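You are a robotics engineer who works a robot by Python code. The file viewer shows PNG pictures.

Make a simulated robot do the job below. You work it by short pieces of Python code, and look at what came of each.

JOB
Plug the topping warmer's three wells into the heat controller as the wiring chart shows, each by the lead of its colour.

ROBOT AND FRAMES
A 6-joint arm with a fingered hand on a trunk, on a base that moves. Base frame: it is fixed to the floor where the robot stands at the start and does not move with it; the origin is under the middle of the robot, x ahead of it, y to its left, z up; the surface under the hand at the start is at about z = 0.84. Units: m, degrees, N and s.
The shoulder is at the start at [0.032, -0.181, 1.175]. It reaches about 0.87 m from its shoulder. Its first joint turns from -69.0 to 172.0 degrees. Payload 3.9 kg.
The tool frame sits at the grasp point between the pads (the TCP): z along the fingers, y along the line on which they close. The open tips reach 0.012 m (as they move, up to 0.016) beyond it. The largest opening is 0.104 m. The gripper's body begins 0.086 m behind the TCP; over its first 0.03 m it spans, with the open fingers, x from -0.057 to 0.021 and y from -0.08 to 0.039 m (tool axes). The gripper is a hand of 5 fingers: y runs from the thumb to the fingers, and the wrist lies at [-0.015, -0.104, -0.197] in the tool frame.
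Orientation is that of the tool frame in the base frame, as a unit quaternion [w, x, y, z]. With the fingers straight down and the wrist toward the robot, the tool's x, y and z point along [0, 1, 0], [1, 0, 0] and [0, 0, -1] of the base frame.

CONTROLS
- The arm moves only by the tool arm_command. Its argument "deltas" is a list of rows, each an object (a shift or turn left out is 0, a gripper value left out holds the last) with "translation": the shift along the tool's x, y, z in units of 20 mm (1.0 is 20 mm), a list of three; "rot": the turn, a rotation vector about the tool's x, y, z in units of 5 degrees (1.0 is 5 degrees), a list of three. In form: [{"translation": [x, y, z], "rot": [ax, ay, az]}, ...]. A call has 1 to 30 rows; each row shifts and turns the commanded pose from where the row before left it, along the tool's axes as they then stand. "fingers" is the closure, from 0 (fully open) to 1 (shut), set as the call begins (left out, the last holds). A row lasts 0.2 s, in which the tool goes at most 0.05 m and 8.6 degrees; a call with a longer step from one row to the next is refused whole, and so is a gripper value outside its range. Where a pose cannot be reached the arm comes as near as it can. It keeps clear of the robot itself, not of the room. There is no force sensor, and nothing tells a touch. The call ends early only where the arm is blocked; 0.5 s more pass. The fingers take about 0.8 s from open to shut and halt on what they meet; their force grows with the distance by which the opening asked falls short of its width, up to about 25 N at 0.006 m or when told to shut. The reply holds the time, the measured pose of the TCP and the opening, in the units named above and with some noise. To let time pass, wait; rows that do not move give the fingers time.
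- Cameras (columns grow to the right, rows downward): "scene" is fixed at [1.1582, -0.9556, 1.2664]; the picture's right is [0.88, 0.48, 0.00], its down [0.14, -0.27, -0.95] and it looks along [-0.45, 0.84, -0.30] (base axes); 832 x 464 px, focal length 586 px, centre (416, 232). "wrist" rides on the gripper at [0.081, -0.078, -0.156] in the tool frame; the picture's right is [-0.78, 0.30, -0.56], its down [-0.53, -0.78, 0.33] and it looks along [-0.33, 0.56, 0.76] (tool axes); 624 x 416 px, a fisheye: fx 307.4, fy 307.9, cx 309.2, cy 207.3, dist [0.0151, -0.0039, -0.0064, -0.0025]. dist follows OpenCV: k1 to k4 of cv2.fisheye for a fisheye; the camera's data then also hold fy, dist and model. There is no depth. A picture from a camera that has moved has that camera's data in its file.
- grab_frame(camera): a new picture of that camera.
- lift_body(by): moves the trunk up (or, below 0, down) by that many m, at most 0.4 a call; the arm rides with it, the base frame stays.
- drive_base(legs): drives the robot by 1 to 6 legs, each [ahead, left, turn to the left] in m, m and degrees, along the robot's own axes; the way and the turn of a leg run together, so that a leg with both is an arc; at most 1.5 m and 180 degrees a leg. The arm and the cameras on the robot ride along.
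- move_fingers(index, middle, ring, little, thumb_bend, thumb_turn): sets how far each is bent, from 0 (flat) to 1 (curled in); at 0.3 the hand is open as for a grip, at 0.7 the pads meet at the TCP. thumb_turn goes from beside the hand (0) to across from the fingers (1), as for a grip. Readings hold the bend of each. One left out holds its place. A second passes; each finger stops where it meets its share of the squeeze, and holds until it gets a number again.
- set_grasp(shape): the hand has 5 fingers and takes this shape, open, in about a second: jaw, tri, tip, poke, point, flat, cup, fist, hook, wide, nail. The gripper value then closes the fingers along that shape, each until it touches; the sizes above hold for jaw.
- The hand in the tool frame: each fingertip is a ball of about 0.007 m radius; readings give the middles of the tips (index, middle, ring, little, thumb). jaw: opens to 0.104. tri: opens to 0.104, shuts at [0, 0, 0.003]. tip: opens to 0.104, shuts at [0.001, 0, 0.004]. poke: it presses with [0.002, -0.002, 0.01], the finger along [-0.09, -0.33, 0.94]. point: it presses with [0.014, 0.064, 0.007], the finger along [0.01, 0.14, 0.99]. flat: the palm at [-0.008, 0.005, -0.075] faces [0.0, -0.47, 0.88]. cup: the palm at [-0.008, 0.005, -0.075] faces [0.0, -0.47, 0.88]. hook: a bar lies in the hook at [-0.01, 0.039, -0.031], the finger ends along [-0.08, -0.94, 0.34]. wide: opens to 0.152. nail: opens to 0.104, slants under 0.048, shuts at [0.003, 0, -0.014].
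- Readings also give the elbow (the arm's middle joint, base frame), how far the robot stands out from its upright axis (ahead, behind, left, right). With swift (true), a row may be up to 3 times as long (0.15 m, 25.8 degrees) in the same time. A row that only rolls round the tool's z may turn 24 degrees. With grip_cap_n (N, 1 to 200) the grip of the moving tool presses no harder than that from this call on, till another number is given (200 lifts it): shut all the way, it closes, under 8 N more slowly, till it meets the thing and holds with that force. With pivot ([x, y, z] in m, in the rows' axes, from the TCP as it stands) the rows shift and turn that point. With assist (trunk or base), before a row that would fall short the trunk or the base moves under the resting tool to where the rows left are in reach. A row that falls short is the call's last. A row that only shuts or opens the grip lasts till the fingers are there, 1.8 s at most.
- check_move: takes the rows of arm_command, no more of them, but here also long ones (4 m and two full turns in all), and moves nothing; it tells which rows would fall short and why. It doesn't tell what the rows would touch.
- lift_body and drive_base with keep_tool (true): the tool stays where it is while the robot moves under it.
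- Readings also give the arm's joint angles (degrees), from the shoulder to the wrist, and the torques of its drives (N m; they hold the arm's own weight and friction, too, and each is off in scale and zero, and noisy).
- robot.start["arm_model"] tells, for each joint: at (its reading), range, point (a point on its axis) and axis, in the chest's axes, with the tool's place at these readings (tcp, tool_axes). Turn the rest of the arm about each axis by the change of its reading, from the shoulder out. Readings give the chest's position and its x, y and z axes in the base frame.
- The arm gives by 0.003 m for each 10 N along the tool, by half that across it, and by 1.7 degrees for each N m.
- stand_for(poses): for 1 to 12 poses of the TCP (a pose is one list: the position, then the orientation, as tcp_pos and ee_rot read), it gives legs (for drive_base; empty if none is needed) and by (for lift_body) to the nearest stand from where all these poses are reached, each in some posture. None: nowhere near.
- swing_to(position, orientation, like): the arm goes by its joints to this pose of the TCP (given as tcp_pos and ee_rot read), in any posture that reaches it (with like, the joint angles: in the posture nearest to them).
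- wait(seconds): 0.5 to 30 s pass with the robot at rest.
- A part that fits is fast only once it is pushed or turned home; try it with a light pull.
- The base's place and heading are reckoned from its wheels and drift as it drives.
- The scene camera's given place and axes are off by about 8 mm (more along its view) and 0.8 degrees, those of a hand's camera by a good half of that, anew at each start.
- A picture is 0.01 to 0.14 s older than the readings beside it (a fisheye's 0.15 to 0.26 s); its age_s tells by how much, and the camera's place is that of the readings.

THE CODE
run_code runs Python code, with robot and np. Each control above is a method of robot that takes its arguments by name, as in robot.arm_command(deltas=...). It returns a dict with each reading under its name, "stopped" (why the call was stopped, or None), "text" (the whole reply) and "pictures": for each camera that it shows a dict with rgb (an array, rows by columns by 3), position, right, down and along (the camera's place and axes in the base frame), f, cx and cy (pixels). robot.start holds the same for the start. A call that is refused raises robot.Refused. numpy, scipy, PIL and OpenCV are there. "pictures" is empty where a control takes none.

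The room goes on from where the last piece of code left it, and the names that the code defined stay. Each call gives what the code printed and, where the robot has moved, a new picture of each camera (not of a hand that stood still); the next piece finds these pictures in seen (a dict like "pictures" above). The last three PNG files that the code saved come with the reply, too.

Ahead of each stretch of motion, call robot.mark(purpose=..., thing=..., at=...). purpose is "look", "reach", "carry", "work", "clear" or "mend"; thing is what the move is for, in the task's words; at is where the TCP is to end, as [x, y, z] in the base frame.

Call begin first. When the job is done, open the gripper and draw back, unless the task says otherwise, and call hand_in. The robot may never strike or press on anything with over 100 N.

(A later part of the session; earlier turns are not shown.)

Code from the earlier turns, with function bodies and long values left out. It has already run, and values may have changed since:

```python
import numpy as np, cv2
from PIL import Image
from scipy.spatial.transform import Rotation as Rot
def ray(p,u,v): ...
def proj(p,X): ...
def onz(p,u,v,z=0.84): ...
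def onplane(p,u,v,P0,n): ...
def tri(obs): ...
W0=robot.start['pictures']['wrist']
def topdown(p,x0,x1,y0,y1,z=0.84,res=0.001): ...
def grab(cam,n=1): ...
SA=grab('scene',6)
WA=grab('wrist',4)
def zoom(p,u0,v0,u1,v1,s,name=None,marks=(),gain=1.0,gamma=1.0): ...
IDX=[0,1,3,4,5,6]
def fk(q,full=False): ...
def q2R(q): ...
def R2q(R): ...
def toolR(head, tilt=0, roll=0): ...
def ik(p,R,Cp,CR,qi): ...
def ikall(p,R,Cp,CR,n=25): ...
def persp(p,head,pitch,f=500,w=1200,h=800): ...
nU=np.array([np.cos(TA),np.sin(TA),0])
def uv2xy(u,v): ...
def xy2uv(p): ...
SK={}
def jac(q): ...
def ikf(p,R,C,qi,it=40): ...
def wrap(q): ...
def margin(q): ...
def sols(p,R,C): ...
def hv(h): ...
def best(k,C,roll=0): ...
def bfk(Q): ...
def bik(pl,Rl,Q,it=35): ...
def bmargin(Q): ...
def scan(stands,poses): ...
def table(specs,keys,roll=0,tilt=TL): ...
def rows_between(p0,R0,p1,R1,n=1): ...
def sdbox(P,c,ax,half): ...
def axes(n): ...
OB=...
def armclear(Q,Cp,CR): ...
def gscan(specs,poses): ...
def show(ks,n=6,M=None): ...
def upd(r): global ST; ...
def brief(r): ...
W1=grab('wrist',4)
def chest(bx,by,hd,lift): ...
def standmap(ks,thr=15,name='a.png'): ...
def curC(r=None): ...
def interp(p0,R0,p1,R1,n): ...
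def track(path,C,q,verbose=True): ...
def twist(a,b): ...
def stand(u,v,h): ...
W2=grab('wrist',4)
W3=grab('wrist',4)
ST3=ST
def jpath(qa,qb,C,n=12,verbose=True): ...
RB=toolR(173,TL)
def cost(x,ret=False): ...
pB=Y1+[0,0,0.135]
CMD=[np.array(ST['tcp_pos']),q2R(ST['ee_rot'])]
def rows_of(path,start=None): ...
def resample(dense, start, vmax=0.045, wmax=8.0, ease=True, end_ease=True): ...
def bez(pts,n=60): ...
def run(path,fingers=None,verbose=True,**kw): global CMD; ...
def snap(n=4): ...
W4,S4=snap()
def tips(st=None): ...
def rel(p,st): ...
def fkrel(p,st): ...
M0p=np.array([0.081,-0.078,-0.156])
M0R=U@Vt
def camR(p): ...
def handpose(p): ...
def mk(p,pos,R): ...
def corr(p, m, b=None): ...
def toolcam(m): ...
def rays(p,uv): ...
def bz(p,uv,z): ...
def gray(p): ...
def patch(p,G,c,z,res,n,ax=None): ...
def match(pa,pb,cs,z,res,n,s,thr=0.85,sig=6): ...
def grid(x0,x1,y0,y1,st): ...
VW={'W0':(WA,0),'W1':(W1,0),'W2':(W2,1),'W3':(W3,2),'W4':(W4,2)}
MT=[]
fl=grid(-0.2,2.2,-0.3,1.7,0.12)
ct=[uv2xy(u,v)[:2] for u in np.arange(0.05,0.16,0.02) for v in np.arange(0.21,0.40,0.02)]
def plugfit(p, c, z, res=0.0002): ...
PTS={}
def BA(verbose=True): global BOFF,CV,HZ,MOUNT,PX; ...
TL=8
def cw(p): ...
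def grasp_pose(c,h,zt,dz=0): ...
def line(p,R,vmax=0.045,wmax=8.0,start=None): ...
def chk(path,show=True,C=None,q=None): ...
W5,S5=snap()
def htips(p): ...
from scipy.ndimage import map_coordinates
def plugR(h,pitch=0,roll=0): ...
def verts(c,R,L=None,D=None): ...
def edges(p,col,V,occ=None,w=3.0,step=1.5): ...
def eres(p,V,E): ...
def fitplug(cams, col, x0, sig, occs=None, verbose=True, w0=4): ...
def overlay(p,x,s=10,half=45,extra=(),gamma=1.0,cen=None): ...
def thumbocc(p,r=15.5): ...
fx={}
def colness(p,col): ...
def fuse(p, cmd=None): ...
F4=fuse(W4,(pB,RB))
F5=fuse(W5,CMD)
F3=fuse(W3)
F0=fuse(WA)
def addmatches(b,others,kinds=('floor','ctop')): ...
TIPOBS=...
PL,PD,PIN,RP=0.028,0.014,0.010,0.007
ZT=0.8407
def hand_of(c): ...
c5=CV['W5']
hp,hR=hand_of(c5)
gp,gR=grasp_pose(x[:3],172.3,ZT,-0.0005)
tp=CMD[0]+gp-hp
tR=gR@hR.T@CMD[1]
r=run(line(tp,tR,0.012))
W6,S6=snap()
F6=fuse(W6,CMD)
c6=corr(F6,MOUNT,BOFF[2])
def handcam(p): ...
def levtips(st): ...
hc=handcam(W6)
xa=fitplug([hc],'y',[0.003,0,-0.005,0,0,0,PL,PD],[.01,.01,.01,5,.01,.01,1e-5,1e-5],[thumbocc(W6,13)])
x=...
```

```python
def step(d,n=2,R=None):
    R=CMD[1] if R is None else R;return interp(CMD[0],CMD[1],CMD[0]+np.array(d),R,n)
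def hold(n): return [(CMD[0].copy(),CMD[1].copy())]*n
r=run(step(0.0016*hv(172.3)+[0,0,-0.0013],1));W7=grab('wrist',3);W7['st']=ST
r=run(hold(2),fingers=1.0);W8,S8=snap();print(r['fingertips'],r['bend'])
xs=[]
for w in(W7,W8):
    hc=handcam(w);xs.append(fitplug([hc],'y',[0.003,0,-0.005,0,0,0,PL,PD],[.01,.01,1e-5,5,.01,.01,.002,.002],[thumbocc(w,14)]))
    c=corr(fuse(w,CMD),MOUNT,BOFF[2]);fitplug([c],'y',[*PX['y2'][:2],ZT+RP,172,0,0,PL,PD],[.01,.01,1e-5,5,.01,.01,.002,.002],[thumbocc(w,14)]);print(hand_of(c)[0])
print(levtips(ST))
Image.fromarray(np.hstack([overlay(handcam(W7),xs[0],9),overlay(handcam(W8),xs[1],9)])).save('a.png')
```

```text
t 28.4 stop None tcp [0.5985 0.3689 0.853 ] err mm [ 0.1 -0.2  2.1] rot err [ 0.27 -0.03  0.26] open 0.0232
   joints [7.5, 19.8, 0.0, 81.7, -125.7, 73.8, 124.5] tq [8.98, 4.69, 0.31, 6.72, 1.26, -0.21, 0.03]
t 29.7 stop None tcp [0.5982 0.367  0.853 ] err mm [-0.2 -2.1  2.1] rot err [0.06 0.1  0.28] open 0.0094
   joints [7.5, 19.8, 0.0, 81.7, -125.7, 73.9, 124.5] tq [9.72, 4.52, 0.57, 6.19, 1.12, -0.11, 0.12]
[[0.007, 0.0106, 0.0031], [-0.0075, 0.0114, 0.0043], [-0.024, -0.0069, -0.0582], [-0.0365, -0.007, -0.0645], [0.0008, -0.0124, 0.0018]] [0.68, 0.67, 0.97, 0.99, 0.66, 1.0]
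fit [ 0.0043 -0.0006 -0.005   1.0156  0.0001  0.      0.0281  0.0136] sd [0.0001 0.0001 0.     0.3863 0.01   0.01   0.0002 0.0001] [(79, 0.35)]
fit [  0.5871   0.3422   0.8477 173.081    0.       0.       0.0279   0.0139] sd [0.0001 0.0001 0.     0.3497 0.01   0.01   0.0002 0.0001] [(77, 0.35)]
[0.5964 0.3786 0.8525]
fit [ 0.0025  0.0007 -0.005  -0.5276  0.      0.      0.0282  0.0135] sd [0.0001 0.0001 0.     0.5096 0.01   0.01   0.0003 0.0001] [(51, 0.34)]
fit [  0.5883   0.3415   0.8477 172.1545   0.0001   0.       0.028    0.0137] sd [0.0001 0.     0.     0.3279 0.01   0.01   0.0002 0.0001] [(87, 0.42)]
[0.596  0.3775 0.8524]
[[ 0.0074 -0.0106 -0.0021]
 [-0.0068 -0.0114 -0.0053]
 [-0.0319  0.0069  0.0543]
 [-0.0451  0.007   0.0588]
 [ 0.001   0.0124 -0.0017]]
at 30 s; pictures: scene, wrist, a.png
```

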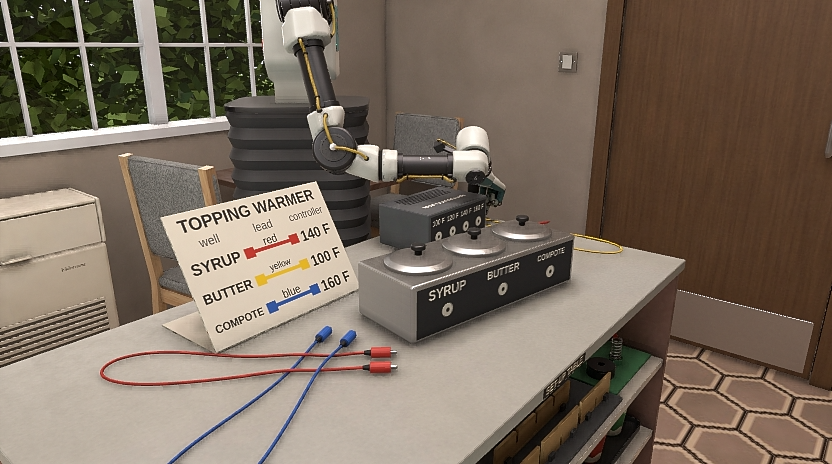

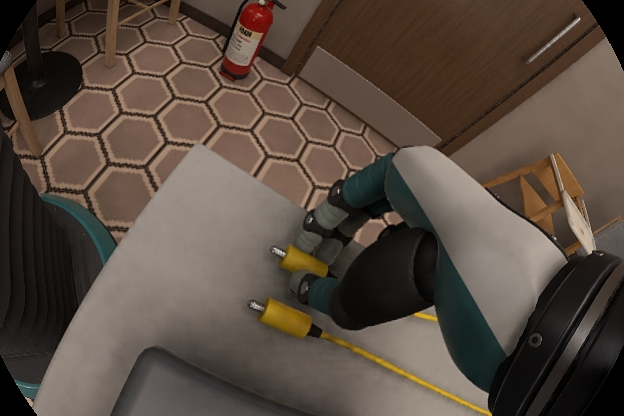

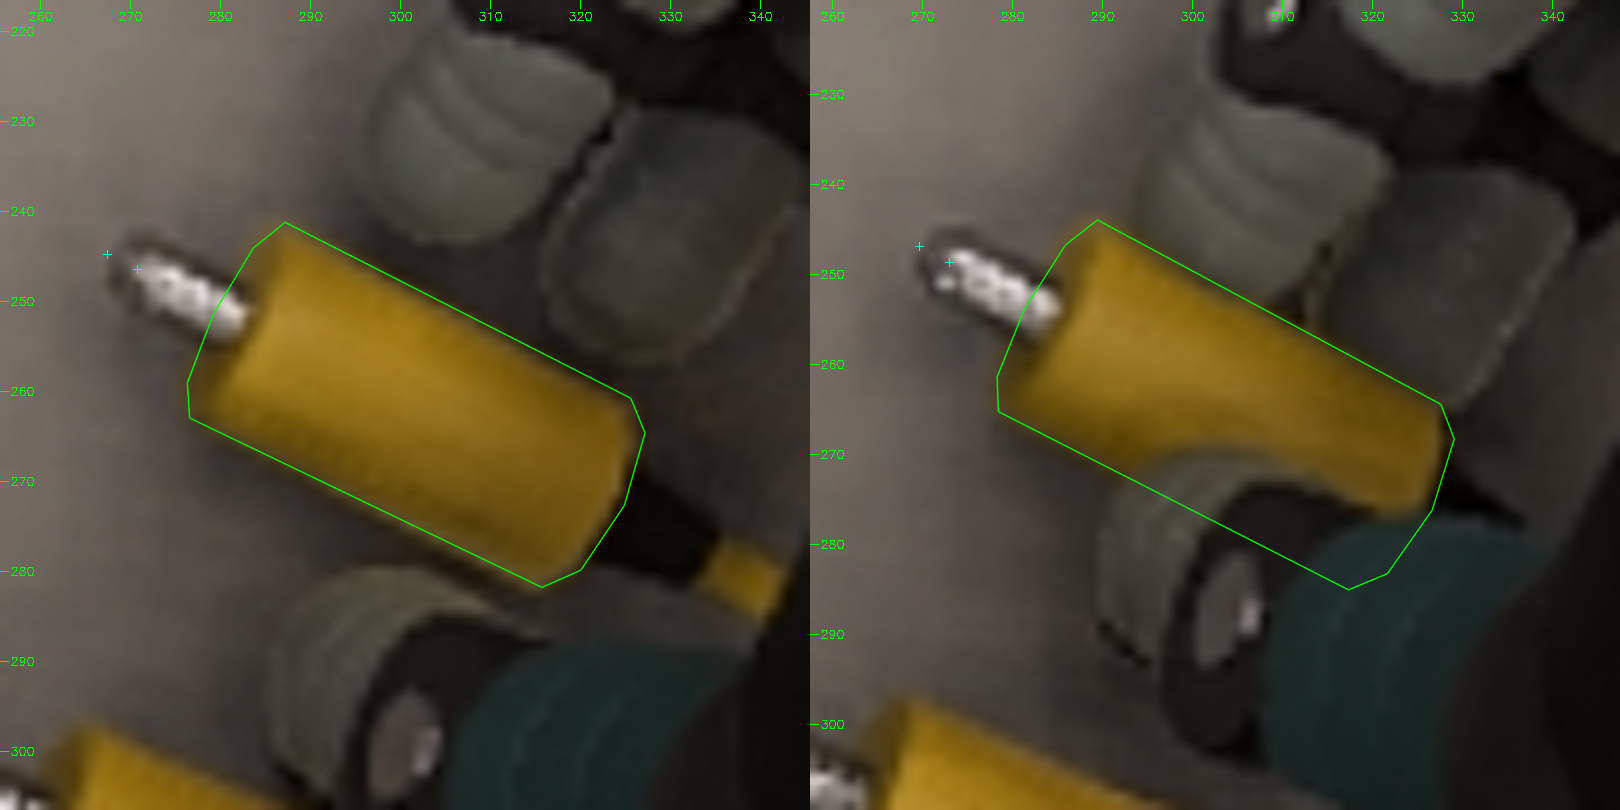

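```python
XH=xs[1].copy()
a=zoom(W1,160,60,380,290,5);b=zoom(W2,210,110,400,340,5)
Image.fromarray(np.hstack([a,b])).save('a.png')
a=zoom(SA,350,180,590,350,7,'b.png')
a=zoom(W2,30,120,230,330,5);b=zoom(W1,0,75,180,285,5)
Image.fromarray(np.hstack([a,b])).save('c.png')
```

```text
at 30 s; pictures: b.png, c.png
```

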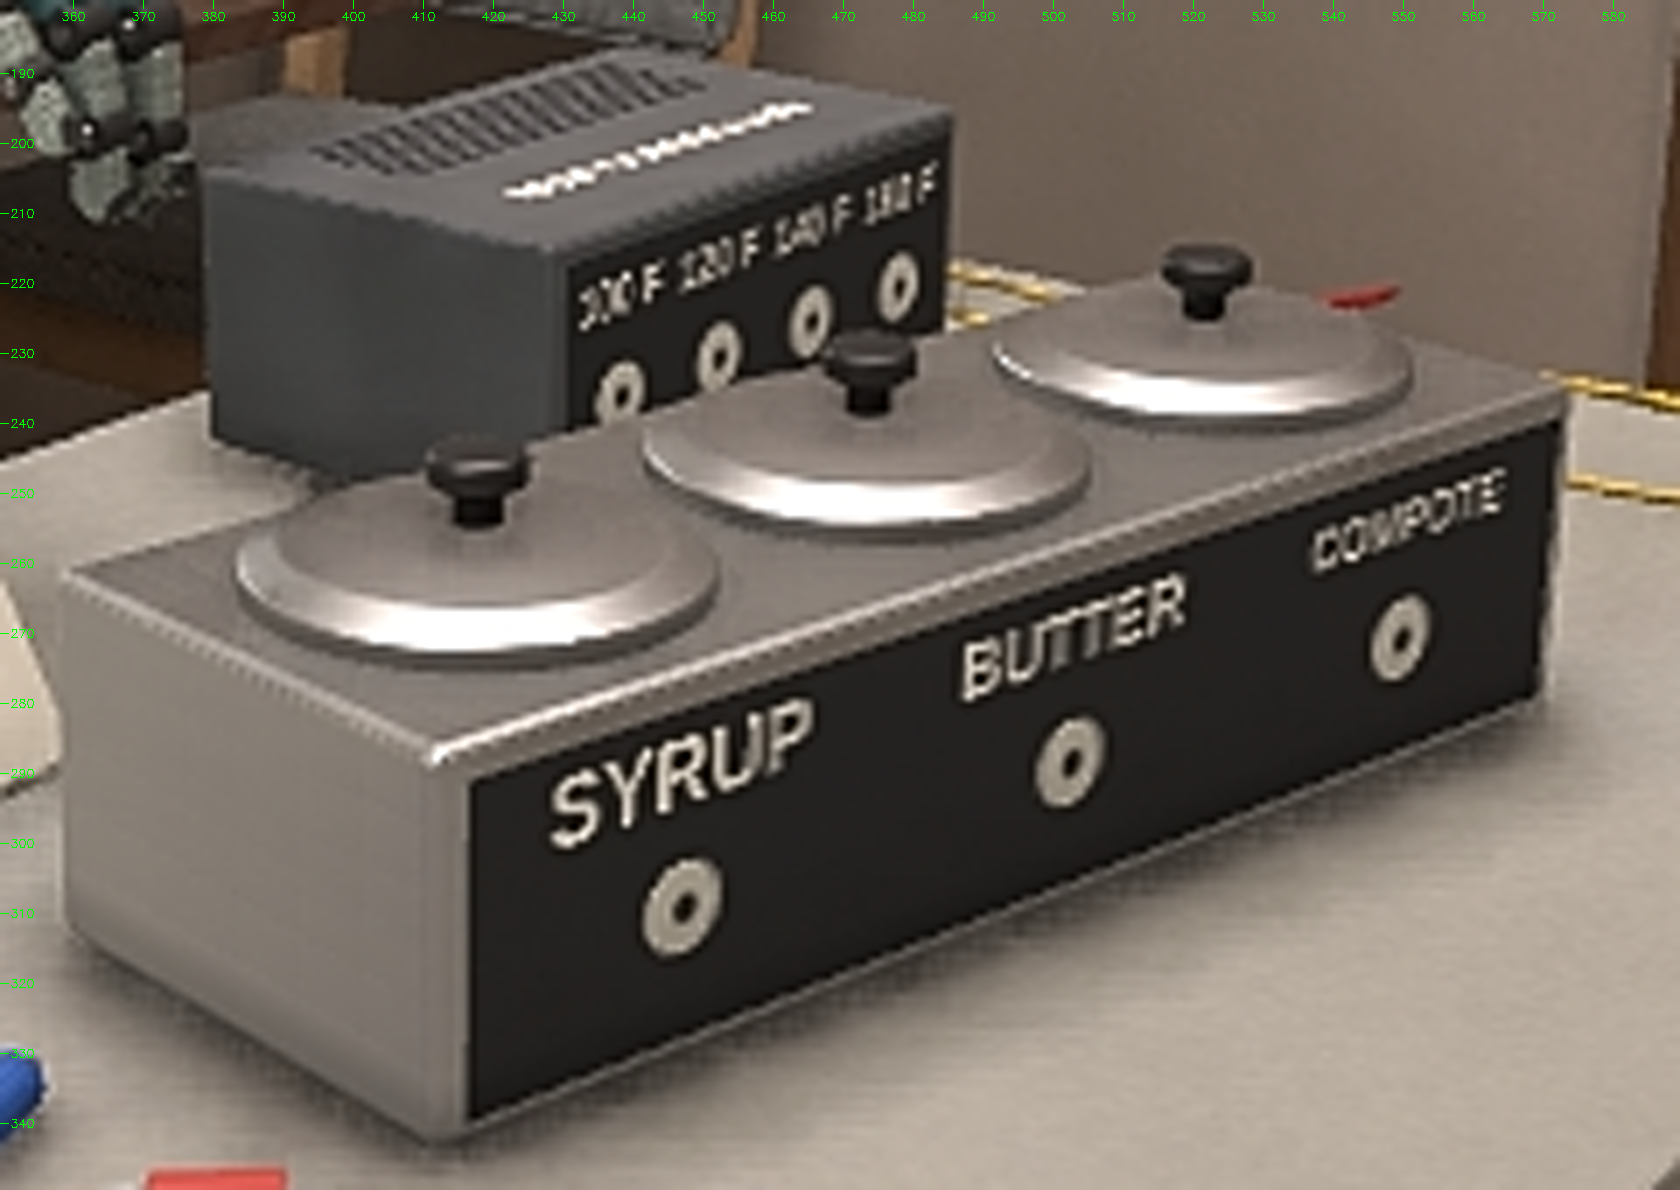

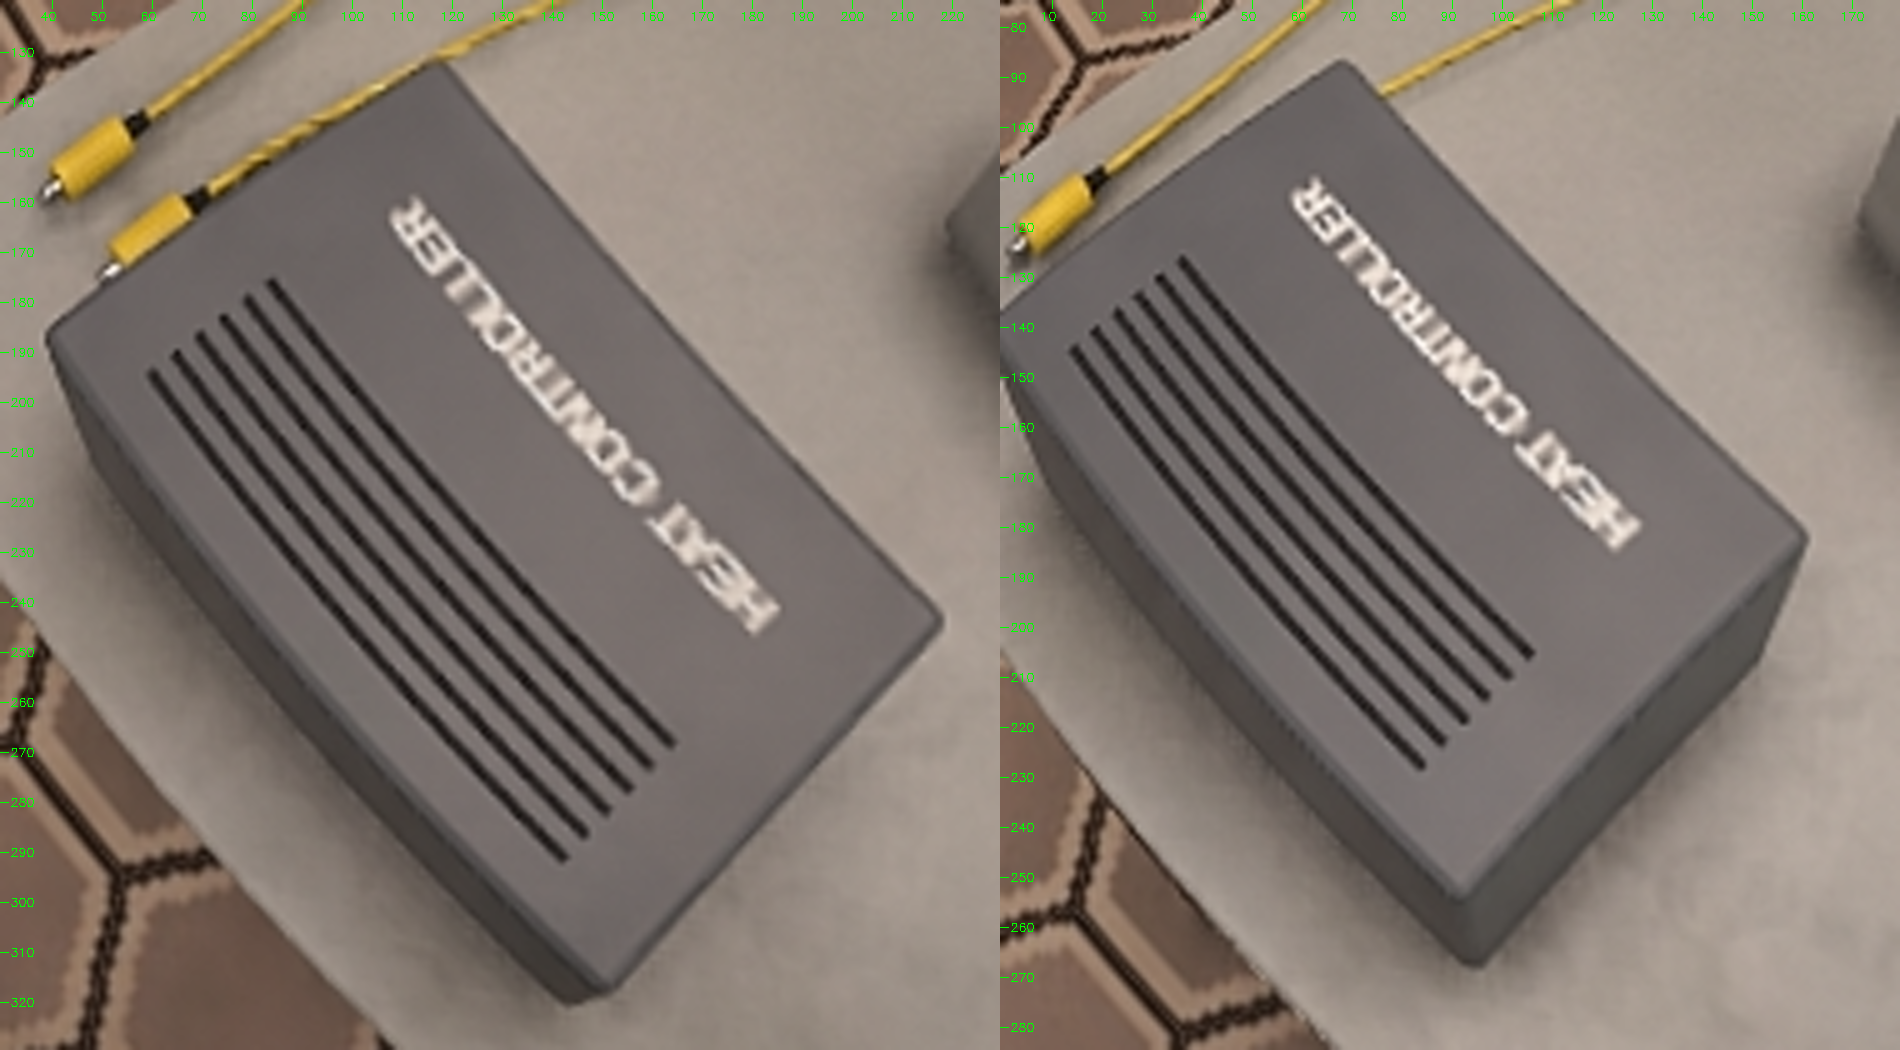

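```python
a=zoom(W1,160,60,380,290,4);b=zoom(W2,210,110,430,340,4)
Image.fromarray(np.hstack([a,b])).save('d.png')
a=zoom(WA,190,0,420,140,4);b=zoom(WA,0,0,230,240,4)
Image.fromarray(np.vstack([a,b])).save('e.png')
```

```text
at 30 s; pictures: d.png, e.png
```

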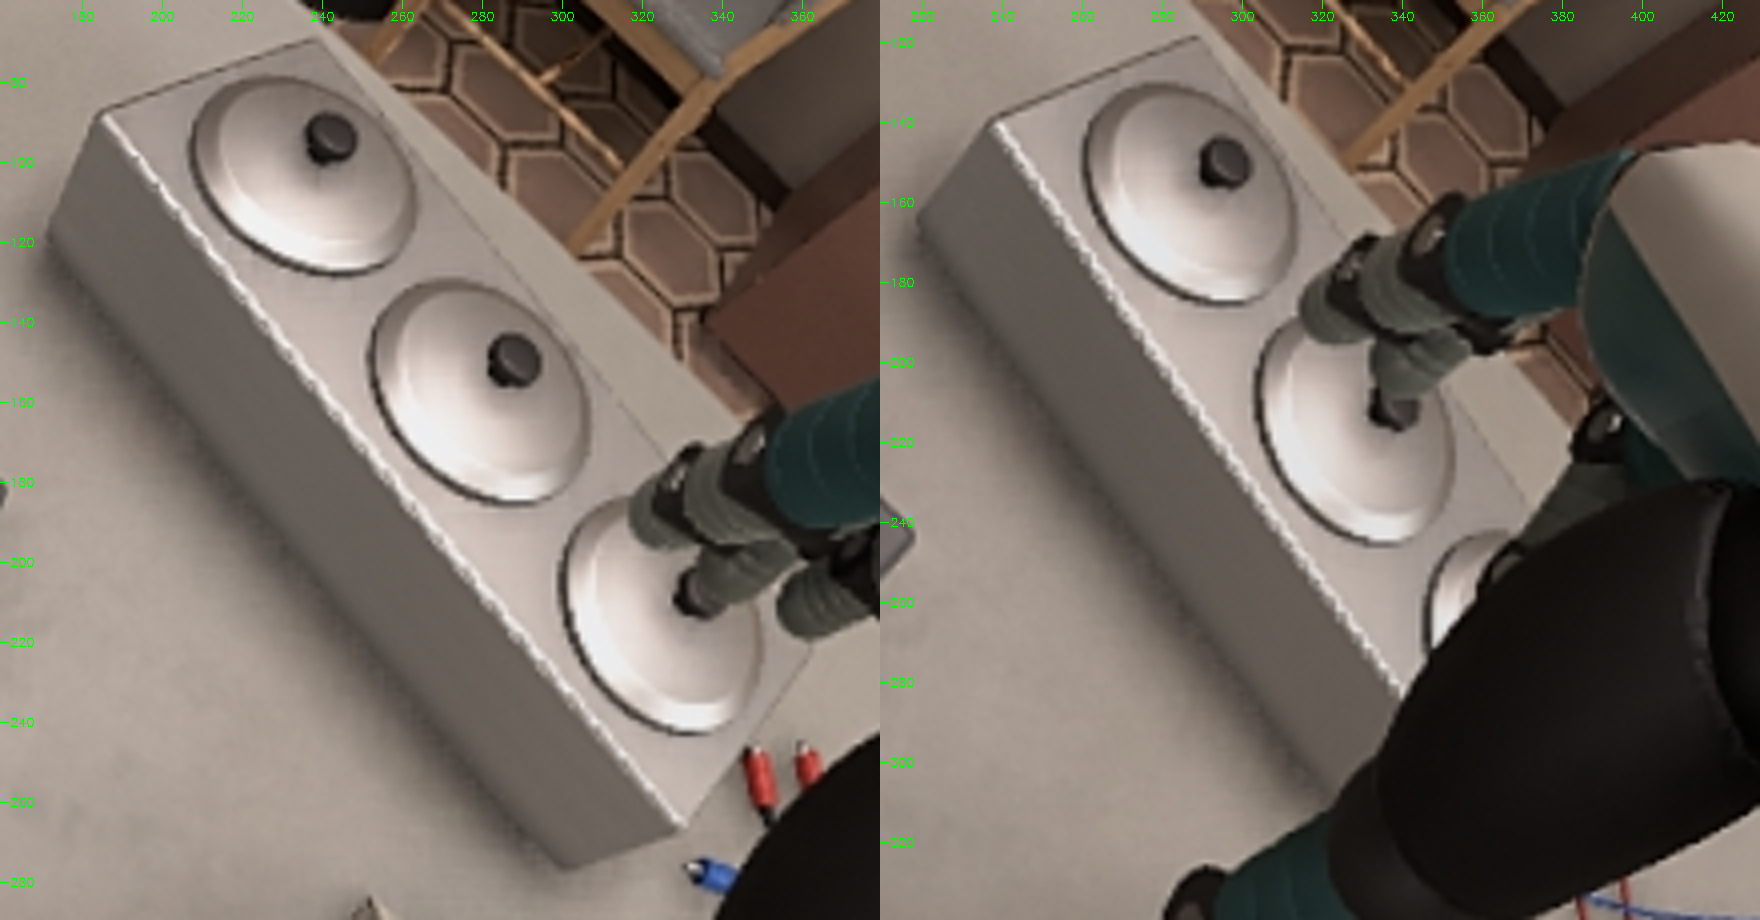

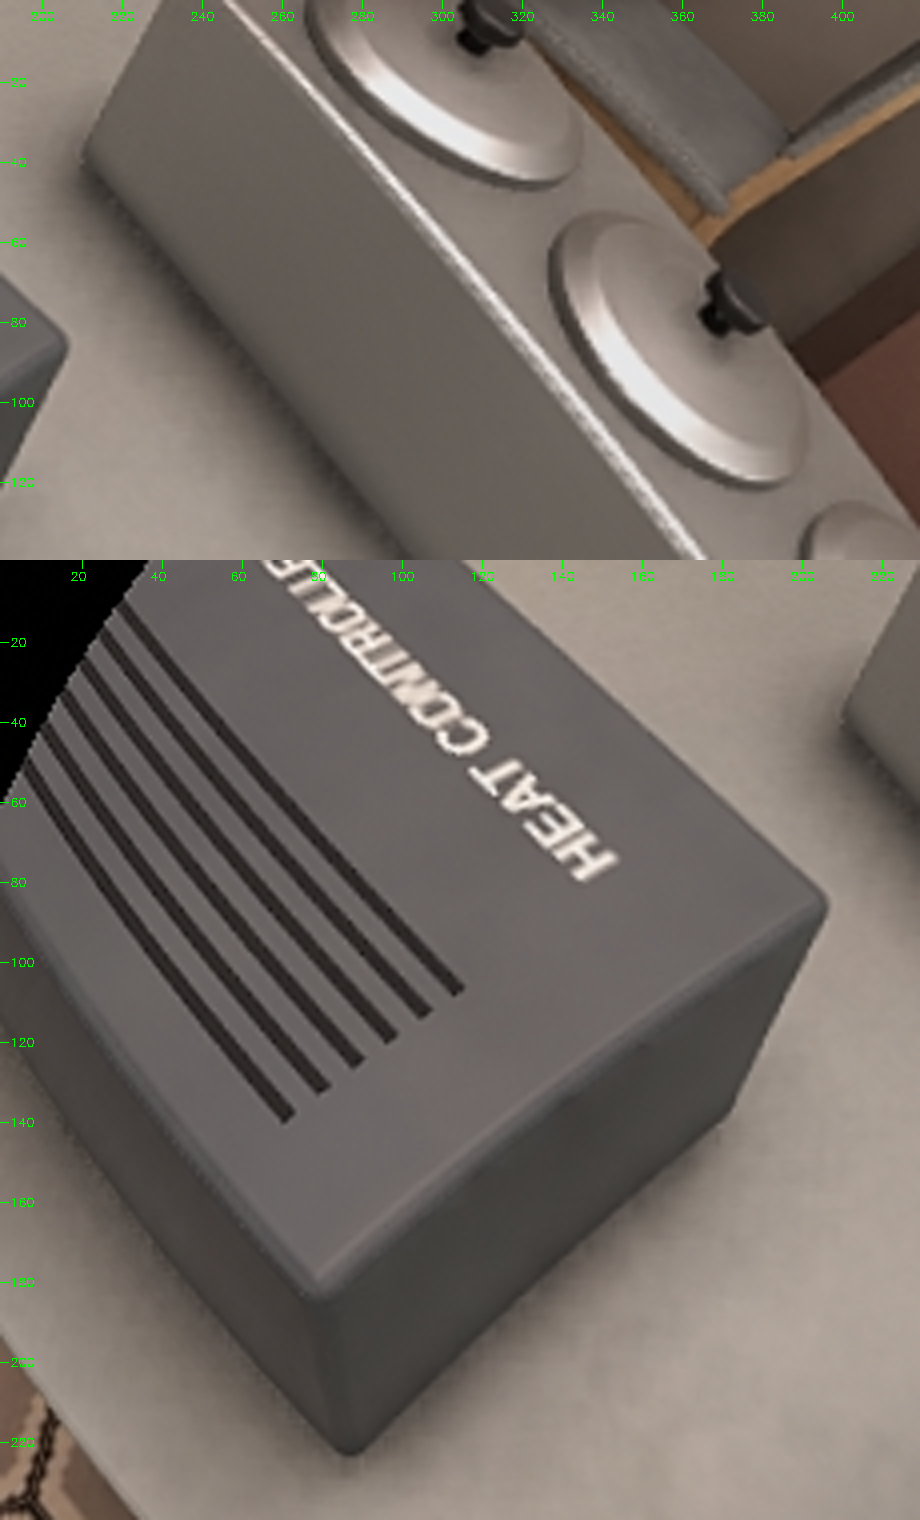

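```python
VW['S']=(SA,0)
def P_(k,z=None,s=0.6,**o): PTS[k]=dict(z=z,obs=[(v,np.array(uv,float),s) for v,uv in o.items()])
P_('k3',S=(521.3,216.6),W1=(242.7,93.3),W2=(296.2,149.5))
P_('k2',S=(473.3,229),W1=(288.8,149),W0=(375.5,74))
P_('redA',('table',RP),S=(380.2,351.6),W1=(349.3,254))
P_('cFR',('ctop',-0.001),S=(427.5,214.8),W0=(203,86.5),W1=(159.5,182),W2=(216.3,243.6))
P_('cBR',('ctop',-0.001),S=(379.8,204.5),W0=(79.5,180),W1=(91.3,252.5),W2=(150.5,316))
P_('cFL',('ctop',-0.001),S=(484,195.5),W1=(68,88),W2=(117,133))
P_('tH',('ctop',0),S=(424,206.8),W0=(145.5,75.5),W1=(123,180.5),W2=(180.5,242.3))
P_('tR',('ctop',0),S=(462.5,194.8),W1=(61.5,114),W2=(111.5,163))
P_('wBR',S=(359.5,261),W1=(329.5,265.3))
P_('wFL',S=(571.3,234.3),W1=(238,69.7),W2=(288,119.5))
P_('wBL',W1=(185.5,88.7),W2=(238.5,140),s=0.6);PTS['wBL']['z']=('ctop',-0.001)
P_('tFL',('table',0),s=1.0,S=(685,259.5),W1=(180,14),W2=(224,46.3))
P_('cBRb',('table',0.001),s=1.0,S=(380.3,242),W0=(86.5,222),W1=(94.3,267))
BA(False)
flS=[c for c in grid(1.1,1.7,0.9,1.6,0.08) if proj(CV['S'],[c[0],c[1],0])[0]>690]
mm=match(CV['W3'],CV['S'],flS,0,0.004,20,10,0.7);print(len(mm),mm[:,4:6].mean(0) if len(mm) else '')
if len(mm)>2: MT.append(('W3','S','floor',mm))
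BA()
```

```text
24 [-0.0051  0.0079]
mount deg [0.2939 0.7198 0.0775] mm [ 1.3174 -0.0676  5.7139] sd [0.134  0.1259 0.1734] [0.7268 0.7351 0.981 ]
base [[ 0.     -0.     -0.    ]
 [ 1.2065  0.0085 -0.0374]
 [ 2.0606  9.9097  0.4188]]
heights [0.8407 0.9344] [0.0011 0.0012]
W0 [ 0.04 -0.13  0.04] [-0.1  0.6 -0.8]
W1 [ 0.03 -0.01 -0.05] [ 0.2 -0.7  0.8]
W2 [-0.01  0.   -0.  ] [0.  0.  0.3]
W3 [-0.05  0.02  0.15] [ 0.4  0.4 -0.3]
W4 [-0.03 -0.02 -0.04] [-1.3 -0.8 -0. ]
W5 [ 0.05 -0.05 -0.05] [ 0.7  0.4 -0.7]
W6 [-0.05  0.01 -0.04] [ 0.  -0.1  0.7]
S [-0.03 -0.24  0.37] [-8.7  9.4 -1.7]
{'prior': 0.14, 'view': 0.38, 'tips': 0.46, 'W0W1floor': 0.78, 'W0W1ctop': 0.18, 'W0W2floor': 0.46, 'W0W2ctop': 0.15, 'W1W2floor': 0.17, 'W1W2ctop': 0.1, 'W1W3floor': 0.13, 'W2W3floor': 0.15, 'W3W4floor': 0.15, 'W3W5floor': 0.06, 'W4W5floor': 0.06, 'W4W6floor': 0.05, 'W5W6floor': 0.06, 'W3Sfloor': 0.13, 'y1': 0.23, 'y2': 0.26, 'k3': 0.4, 'k2': 0.29, 'redA': 0.13, 'cFR': 0.91, 'cBR': 0.5, 'cFL': 0.09, 'tH': 0.33, 'tR': 0.25, 'wBR': 0.05, 'wFL': 0.12, 'wBL': 0.47, 'tFL': 0.79, 'cBRb': 0.14}
{'y1': array([0.5951, 0.3791, 0.8478]), 'y2': array([0.5902, 0.3417, 0.8477]), 'k3': array([0.823 , 0.0489, 0.9643]), 'k2': array([ 0.7777, -0.0677,  0.9651]), 'redA': array([ 0.7491, -0.3202,  0.8477]), 'cFR': array([0.6159, 0.0715, 0.9329]), 'cBR': array([0.4873, 0.0954, 0.9331]), 'cFL': array([0.6555, 0.2788, 0.9333]), 'tH': array([0.5871, 0.1132, 0.9346]), 'tR': array([0.6145, 0.2513, 0.9345]), 'wBR': array([ 0.6485, -0.2207,  0.934 ]), 'wFL': array([0.9073, 0.0873, 0.933 ]), 'wBL': array([0.7856, 0.1336, 0.9334]), 'tFL': array([1.0878, 0.3256, 0.8405]), 'cBRb': array([0.4869, 0.0967, 0.8418])}
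at 30 s; pictures: none, as the robot has not moved
```

```python
SC=CV['S']
def darkdot(p,u,v,r=2.6):
    G=gray(p);c=np.array([u,v],float)
    for i in range(6):
        g=np.arange(-4,4.01,0.25);X,Y=np.meshgrid(g,g);val=map_coordinates(G,[c[1]+Y,c[0]+X],order=3)
        m=(X/0.8)**2+Y**2<r*r;w=np.clip(np.percentile(val[m],75)-val,0,None)*m;c=c+[(w*X).sum()/w.sum(),(w*Y).sum()/w.sum()]
    return c
HOLE={k:darkdot(SA,*px) for k,px in {'100':(438,235.7),'120':(452,230.3),'140':(465.1,225.1),'160':(477.8,220.2),'syrup':(446.9,308.8),'butter':(502.2,288),'compote':(549.3,270.2)}.items()};print(HOLE)
dC=PX['cFL']-PX['cFR'];dC[2]=0;dC/=np.linalg.norm(dC);nC=np.cross(dC,[0,0,1]);cC=(PX['cFL']+PX['cFR'])/2
dW=PX['wBL']-PX['wBR'];dW[2]=0;LW=np.linalg.norm(dW);dW/=LW;nW=np.cross(dW,[0,0,1]);cW=PX['wFL']-dW*LW/2
print(np.degrees(np.arctan2(nC[1],nC[0])),np.degrees(np.arctan2(nW[1],nW[0])),LW)
for off in(0.002,0.004,0.006):
    for ks,c,n,d in((('100','120','140','160'),cC,nC,dC),(('syrup','butter','compote'),cW,nW,dW)):
        X=np.array([onplane(SC,*HOLE[k],c+off*n,n) for k in ks]);print(off,((X-c)@d).round(4),((X-c)@d).mean().round(4),X[:,2]-HZ[0])
def facemap(p,c,n,d,half,z0=0.835,z1=0.94,res=0.00025,gamma=0.8):
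    a=np.arange(-half,half,res);z=np.arange(z1,z0,-res);A,Z=np.meshgrid(a,z);P=c*[1,1,0]+A[...,None]*d+Z[...,None]*np.array([0,0,1])
    uv=proj(p,P).astype(np.float32);o=cv2.remap(p['rgb'],uv[...,0],uv[...,1],cv2.INTER_CUBIC);o=np.ascontiguousarray(((o/255.)**gamma*255).astype(np.uint8))
    for zz in np.arange(0.84,z1,0.01): r=int(round((z1-zz)/res));cv2.line(o,(0,r),(14,r),(0,255,0),1);cv2.putText(o,'%.2f'%zz,(16,r+4),0,0.35,(0,255,0),1)
    for aa in np.arange(-0.2,0.2,0.025):
        r=int(round((aa+half)/res));cv2.line(o,(r,0),(r,10),(0,255,0),1);cv2.putText(o,'%.3f'%aa,(r-16,22),0,0.35,(0,255,0),1)
    return o
Image.fromarray(np.vstack([facemap(SC,cC+0.002*nC,nC,dC,0.2),facemap(SC,cW+0.002*nW,nW,dW,0.2)])).save('a.png')
```

```text
{'100': array([438.3674, 236.2114]), '120': array([452.3491, 230.725 ]), '140': array([465.5348, 225.6128]), '160': array([478.0309, 220.7042]), 'syrup': array([447.36  , 309.2489]), 'butter': array([502.6514, 288.5541]), 'compote': array([549.8034, 270.9532])}
-10.802225138949424 -21.147102803579394 0.3799408389928729
0.002 [-0.0683 -0.0184  0.0314  0.0813] 0.0065 [0.037  0.037  0.0369 0.0369]
0.002 [-0.1207  0.0051  0.1308] 0.0051 [0.0358 0.0357 0.0355]
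0.004 [-0.0709 -0.0212  0.0285  0.0783] 0.0037 [0.038  0.0381 0.038  0.038 ]
0.004 [-0.1226  0.0028  0.1281] 0.0028 [0.0371 0.037  0.0368]
0.006 [-0.0735 -0.0239  0.0256  0.0752] 0.0008 [0.0391 0.0392 0.039  0.0391]
0.006 [-0.1245  0.0005  0.1253] 0.0004 [0.0384 0.0383 0.0381]
at 30 s; pictures: a.png
```

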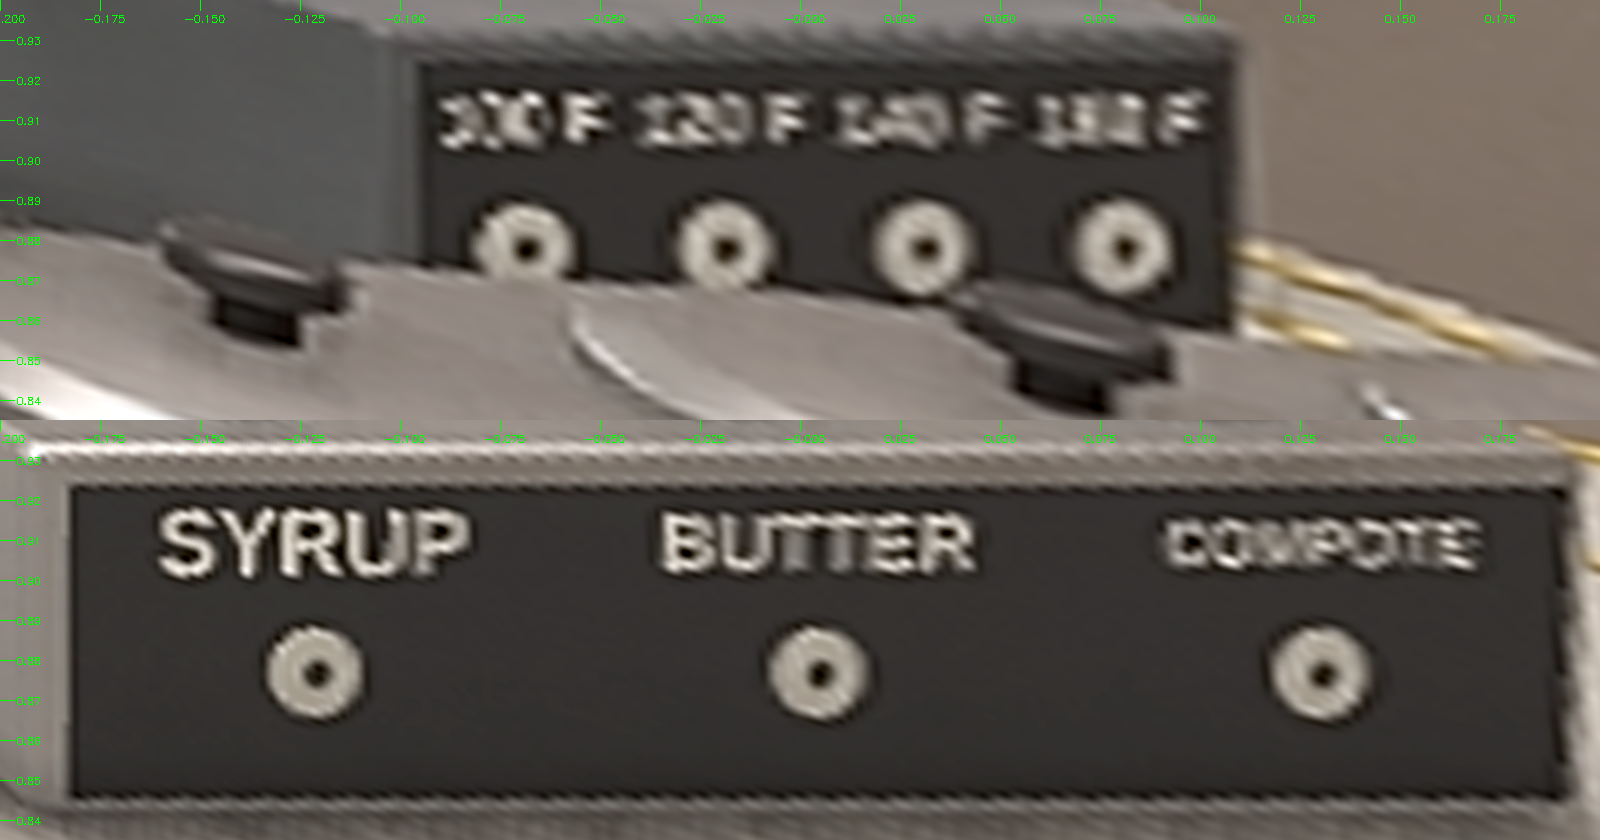

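```python
ZT=HZ[0];UP=np.array([0,0,1.])
for k,a in(('100',-0.075),('120',-0.025),('140',0.025),('160',0.075)): SK[k]=(cC+0.0065*nC+a*dC)*[1,1,0]+UP*(ZT+0.0392)
for k,a in(('syrup',-0.125),('butter',0),('compote',0.125)): SK[k]=(cW+0.0063*nW+a*dW)*[1,1,0]+UP*(ZT+0.0388)
HC=np.degrees(np.arctan2(-nC[1],-nC[0]));HW=np.degrees(np.arctan2(-nW[1],-nW[0]));print(SK,HC,HW)
OB['ctrl']=((cC-0.064*nC)*[1,1,0]+UP*0.8875,axes(nC),np.array([0.069,0.108,0.047]))
OB['warmer']=((cW-0.065*nW)*[1,1,0]+UP*0.8875,axes(nW),np.array([0.070,0.193,0.047]))
for i,a in enumerate((-0.125,0,0.125)):
    c=(cW-0.065*nW+a*dW)*[1,1,0];OB['lid%d'%i]=(c+UP*0.94,axes(nW),np.array([0.05,0.05,0.008]));OB['knob%d'%i]=(c+UP*0.955,axes(nW),np.array([0.012,0.012,0.011]))
OB['table']=(uv2xy(0.297,-0.025)+[0,0,0.42],axes(nU),np.array([0.297,0.56,0.4205]))
HS=np.array([[0.001,-0.012,0.002,.008],[0,-0.024,-0.016,.010],[0,-0.032,-0.035,.010],[0,-0.036,-0.055,.014],[0,-0.036,-0.075,.017],[0,-0.034,-0.10,.02],
[0.007,0.011,0.003,.007],[0.009,0.025,-0.012,.009],[0.012,0.036,-0.035,.009],[0.014,0.03,-0.07,.01],[-0.0075,0.011,0.004,.007],[-0.008,0.027,-0.012,.009],[-0.008,0.038,-0.035,.009],
[-0.027,0.015,-0.035,.012],[-0.045,0.015,-0.04,.012],[-0.046,0.025,-0.075,.012],[-0.018,0,-0.095,.038],[-0.015,-0.05,-0.135,.04],[-0.015,-0.104,-0.197,.05],[0.085,-0.085,-0.165,.024]])
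OFF=BOFF[2].copy()
def o2w(p,R,b=None):
    b=OFF if b is None else b;Rz=Rot.from_euler('z',b[2]).as_matrix();c=np.array([0.7,0,0]);return Rz@(p-c)+c+[b[0],b[1],0],Rz@R
def w2o(p,R,b=None):
    b=OFF if b is None else b;Rz=Rot.from_euler('z',-b[2]).as_matrix();c=np.array([0.7,0,0]);return Rz@(p-c-[b[0],b[1],0])+c,Rz@R
def handclear(p,R,skip=('table',)):
    H=HS[:,:3]@R.T+p;d={k:(sdbox(H,*o)-HS[:,3]) for k,o in OB.items() if k not in skip};k=min(d,key=lambda k:d[k].min());return d[k].min(),k,int(d[k].argmin())
def chk(path,C=None,q=None,world=False):
    pw=path if world else [o2w(*x) for x in path];C=C or o2w(*curC())
    qs=track(pw,C,np.radians(ST['joint angles']) if q is None else q,False)
    n=len(qs);ac=armclear(qs,np.tile(C[0],(n,1)),np.tile(C[1],(n,1,1)));a,b,_,_=bfk(qs)
    e=np.linalg.norm(a@C[1].T+C[0]-np.array([x[0] for x in pw]),axis=1);hc=[handclear(*x) for x in pw];i=int(np.argmin([h[0] for h in hc]))
    print('n',n,'margin %.0f arm %.3f ik %.4f'%(bmargin(qs).min(),ac.min(),e.max()),'hand %.3f %s #%d at row %d'%(*hc[i],i),'end',np.degrees(qs[-1][IDX]).round());return qs
from scipy.spatial.transform import Slerp
def curve(ctrl,R1,vmax=0.035,wmax=7,start=None,rs=(0.15,1.0),world=True):
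    # Bezier from the commanded pose through control points (map frame) to ctrl[-1]
    s=start or o2w(*CMD);P=bez([s[0]]+[np.array(c) for c in ctrl],80)
    t=np.clip((np.linspace(0,1,81)[1:]-rs[0])/(rs[1]-rs[0]),0,1);t=t*t*(3-2*t)
    Rs=Slerp([0,1],Rot.from_matrix([s[1],R1]))(t).as_matrix()
    pw=resample(list(zip(P,Rs)),s,vmax,wmax);return [w2o(*x) for x in pw] if start is None else pw
pw,Rw=o2w(*CMD);print(pw,handclear(pw,Rw))
pL=SK['100']+0.11*nC+0.05*dC;pL[2]=0.928
path=curve([pw+[0,0,0.13],pw+0.16*nC+[0,0,0.11]-0.04*dC,pL],toolR(193,TL),0.03)
qs=chk(path);print(np.array([np.r_[xy2uv(o2w(*x)[0]),x[0][2]] for x in path]).round(3))
c=mk(W0,pL+toolR(193,TL)@M0p,toolR(193,TL)@M0R);print([proj(c,SK[k]) for k in('100','120','140','160')])
pI=SK['100']+0.0165*nC+UP*0.005
chk(curve([pI+0.05*nC,pI],toolR(HC,TL),start=(pL,toolR(193,TL))),q=qs[-1],world=True);
```

```text
{'syrup': array([ 0.7995, -0.2088,  0.8795]), 'butter': array([ 0.8446, -0.0922,  0.8795]), 'compote': array([0.8897, 0.0244, 0.8795]), '100': array([0.628 , 0.1002, 0.8799]), '120': array([0.6374, 0.1493, 0.8799]), '140': array([0.6468, 0.1984, 0.8799]), '160': array([0.6562, 0.2476, 0.8799])} 169.1977748610506 158.85289719642063
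[0.5978 0.3783 0.8509] (np.float64(0.02019827356534864), 'ctrl', 17)
n 15 margin 12 arm 0.056 ik 0.0000 hand 0.008 warmer #1 at row 14 end [  31.   45.   37. -108.   98.   76.]
[[0.095 0.49  0.862]
 [0.099 0.489 0.884]
 [0.11  0.485 0.91 ]
 [0.128 0.478 0.93 ]
 [0.15  0.467 0.943]
 [0.174 0.452 0.95 ]
 [0.196 0.436 0.952]
 [0.217 0.416 0.952]
 [0.235 0.395 0.95 ]
 [0.251 0.372 0.946]
 [0.265 0.348 0.942]
 [0.276 0.323 0.937]
 [0.283 0.299 0.933]
 [0.287 0.283 0.93 ]
 [0.289 0.275 0.928]]
[array([136.8856, 202.5359]), array([189.9306, 170.2227]), array([236.4001, 144.1501]), array([275.287 , 123.7997])]
n 7 margin 14 arm 0.056 ik 0.0000 hand 0.002 ctrl #7 at row 6 end [-17.  60.  73. -73.  61. 100.]
at 30 s; pictures: none, as the robot has not moved
```

```python
pL=SK['100']+0.10*nC+0.055*dC;pL[2]=0.93
path=curve([pw+[0,0,0.13],pw+0.16*nC+[0,0,0.11]-0.04*dC,pL],toolR(191,TL),0.028)
qs=chk(path)
robot.mark(purpose='carry',thing='yellow lead to the 100 F socket',at=w2o(pI,np.eye(3))[0].tolist())
r=run(path);W9,S9=snap();print(r['fingertips'])
F9=fuse(W9,CMD);c9=corr(F9,MOUNT,OFF)
x=fitplug([handcam(W9)],'y',XH,[.01,.01,1e-5,5,.01,.01,1e-4,1e-4],[thumbocc(W9,14)])
Image.fromarray(np.hstack([overlay(handcam(W8),XH,9),overlay(handcam(W9),XH,9)])).save('a.png')
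zoom(W9,90,80,350,300,6,'b.png',marks=[proj(c9,SK[k]) for k in('100','120','140','160')],gamma=0.8)
zoom(S9,400,130,560,270,8,'c.png',marks=proj(SC,np.array(r['fingertips'])@hand_of(c9)[1].T+hand_of(c9)[0]))
```

```text
n 15 margin 18 arm 0.055 ik 0.0000 hand 0.019 warmer #1 at row 14 end [  27.   46.   43. -105.   96.   81.]
t 33.7 stop None tcp [0.7347 0.1246 0.9319] err mm [-0.7 -0.7  1.9] rot err [-0.31  0.04 -0.2 ] open 0.0
   joints [24.9, 46.6, 0.0, 46.3, -103.4, 95.8, 83.1] tq [10.57, 12.77, 0.57, 4.63, 1.4, 0.13, 0.2]
[[0.0101, 0.0038, 0.0036], [-0.0075, 0.0009, 0.0028], [-0.0251, -0.0041, -0.0648], [-0.0369, -0.0052, -0.0706], [0.0008, 0.0014, 0.0007]]
fit [ 0.0025  0.0007 -0.005  -0.5276  0.      0.      0.0282  0.0135] sd [0.01   0.01   0.     5.     0.01   0.01   0.0001 0.0001] []
at 34 s; pictures: scene, wrist, a.png, b.png, c.png
```

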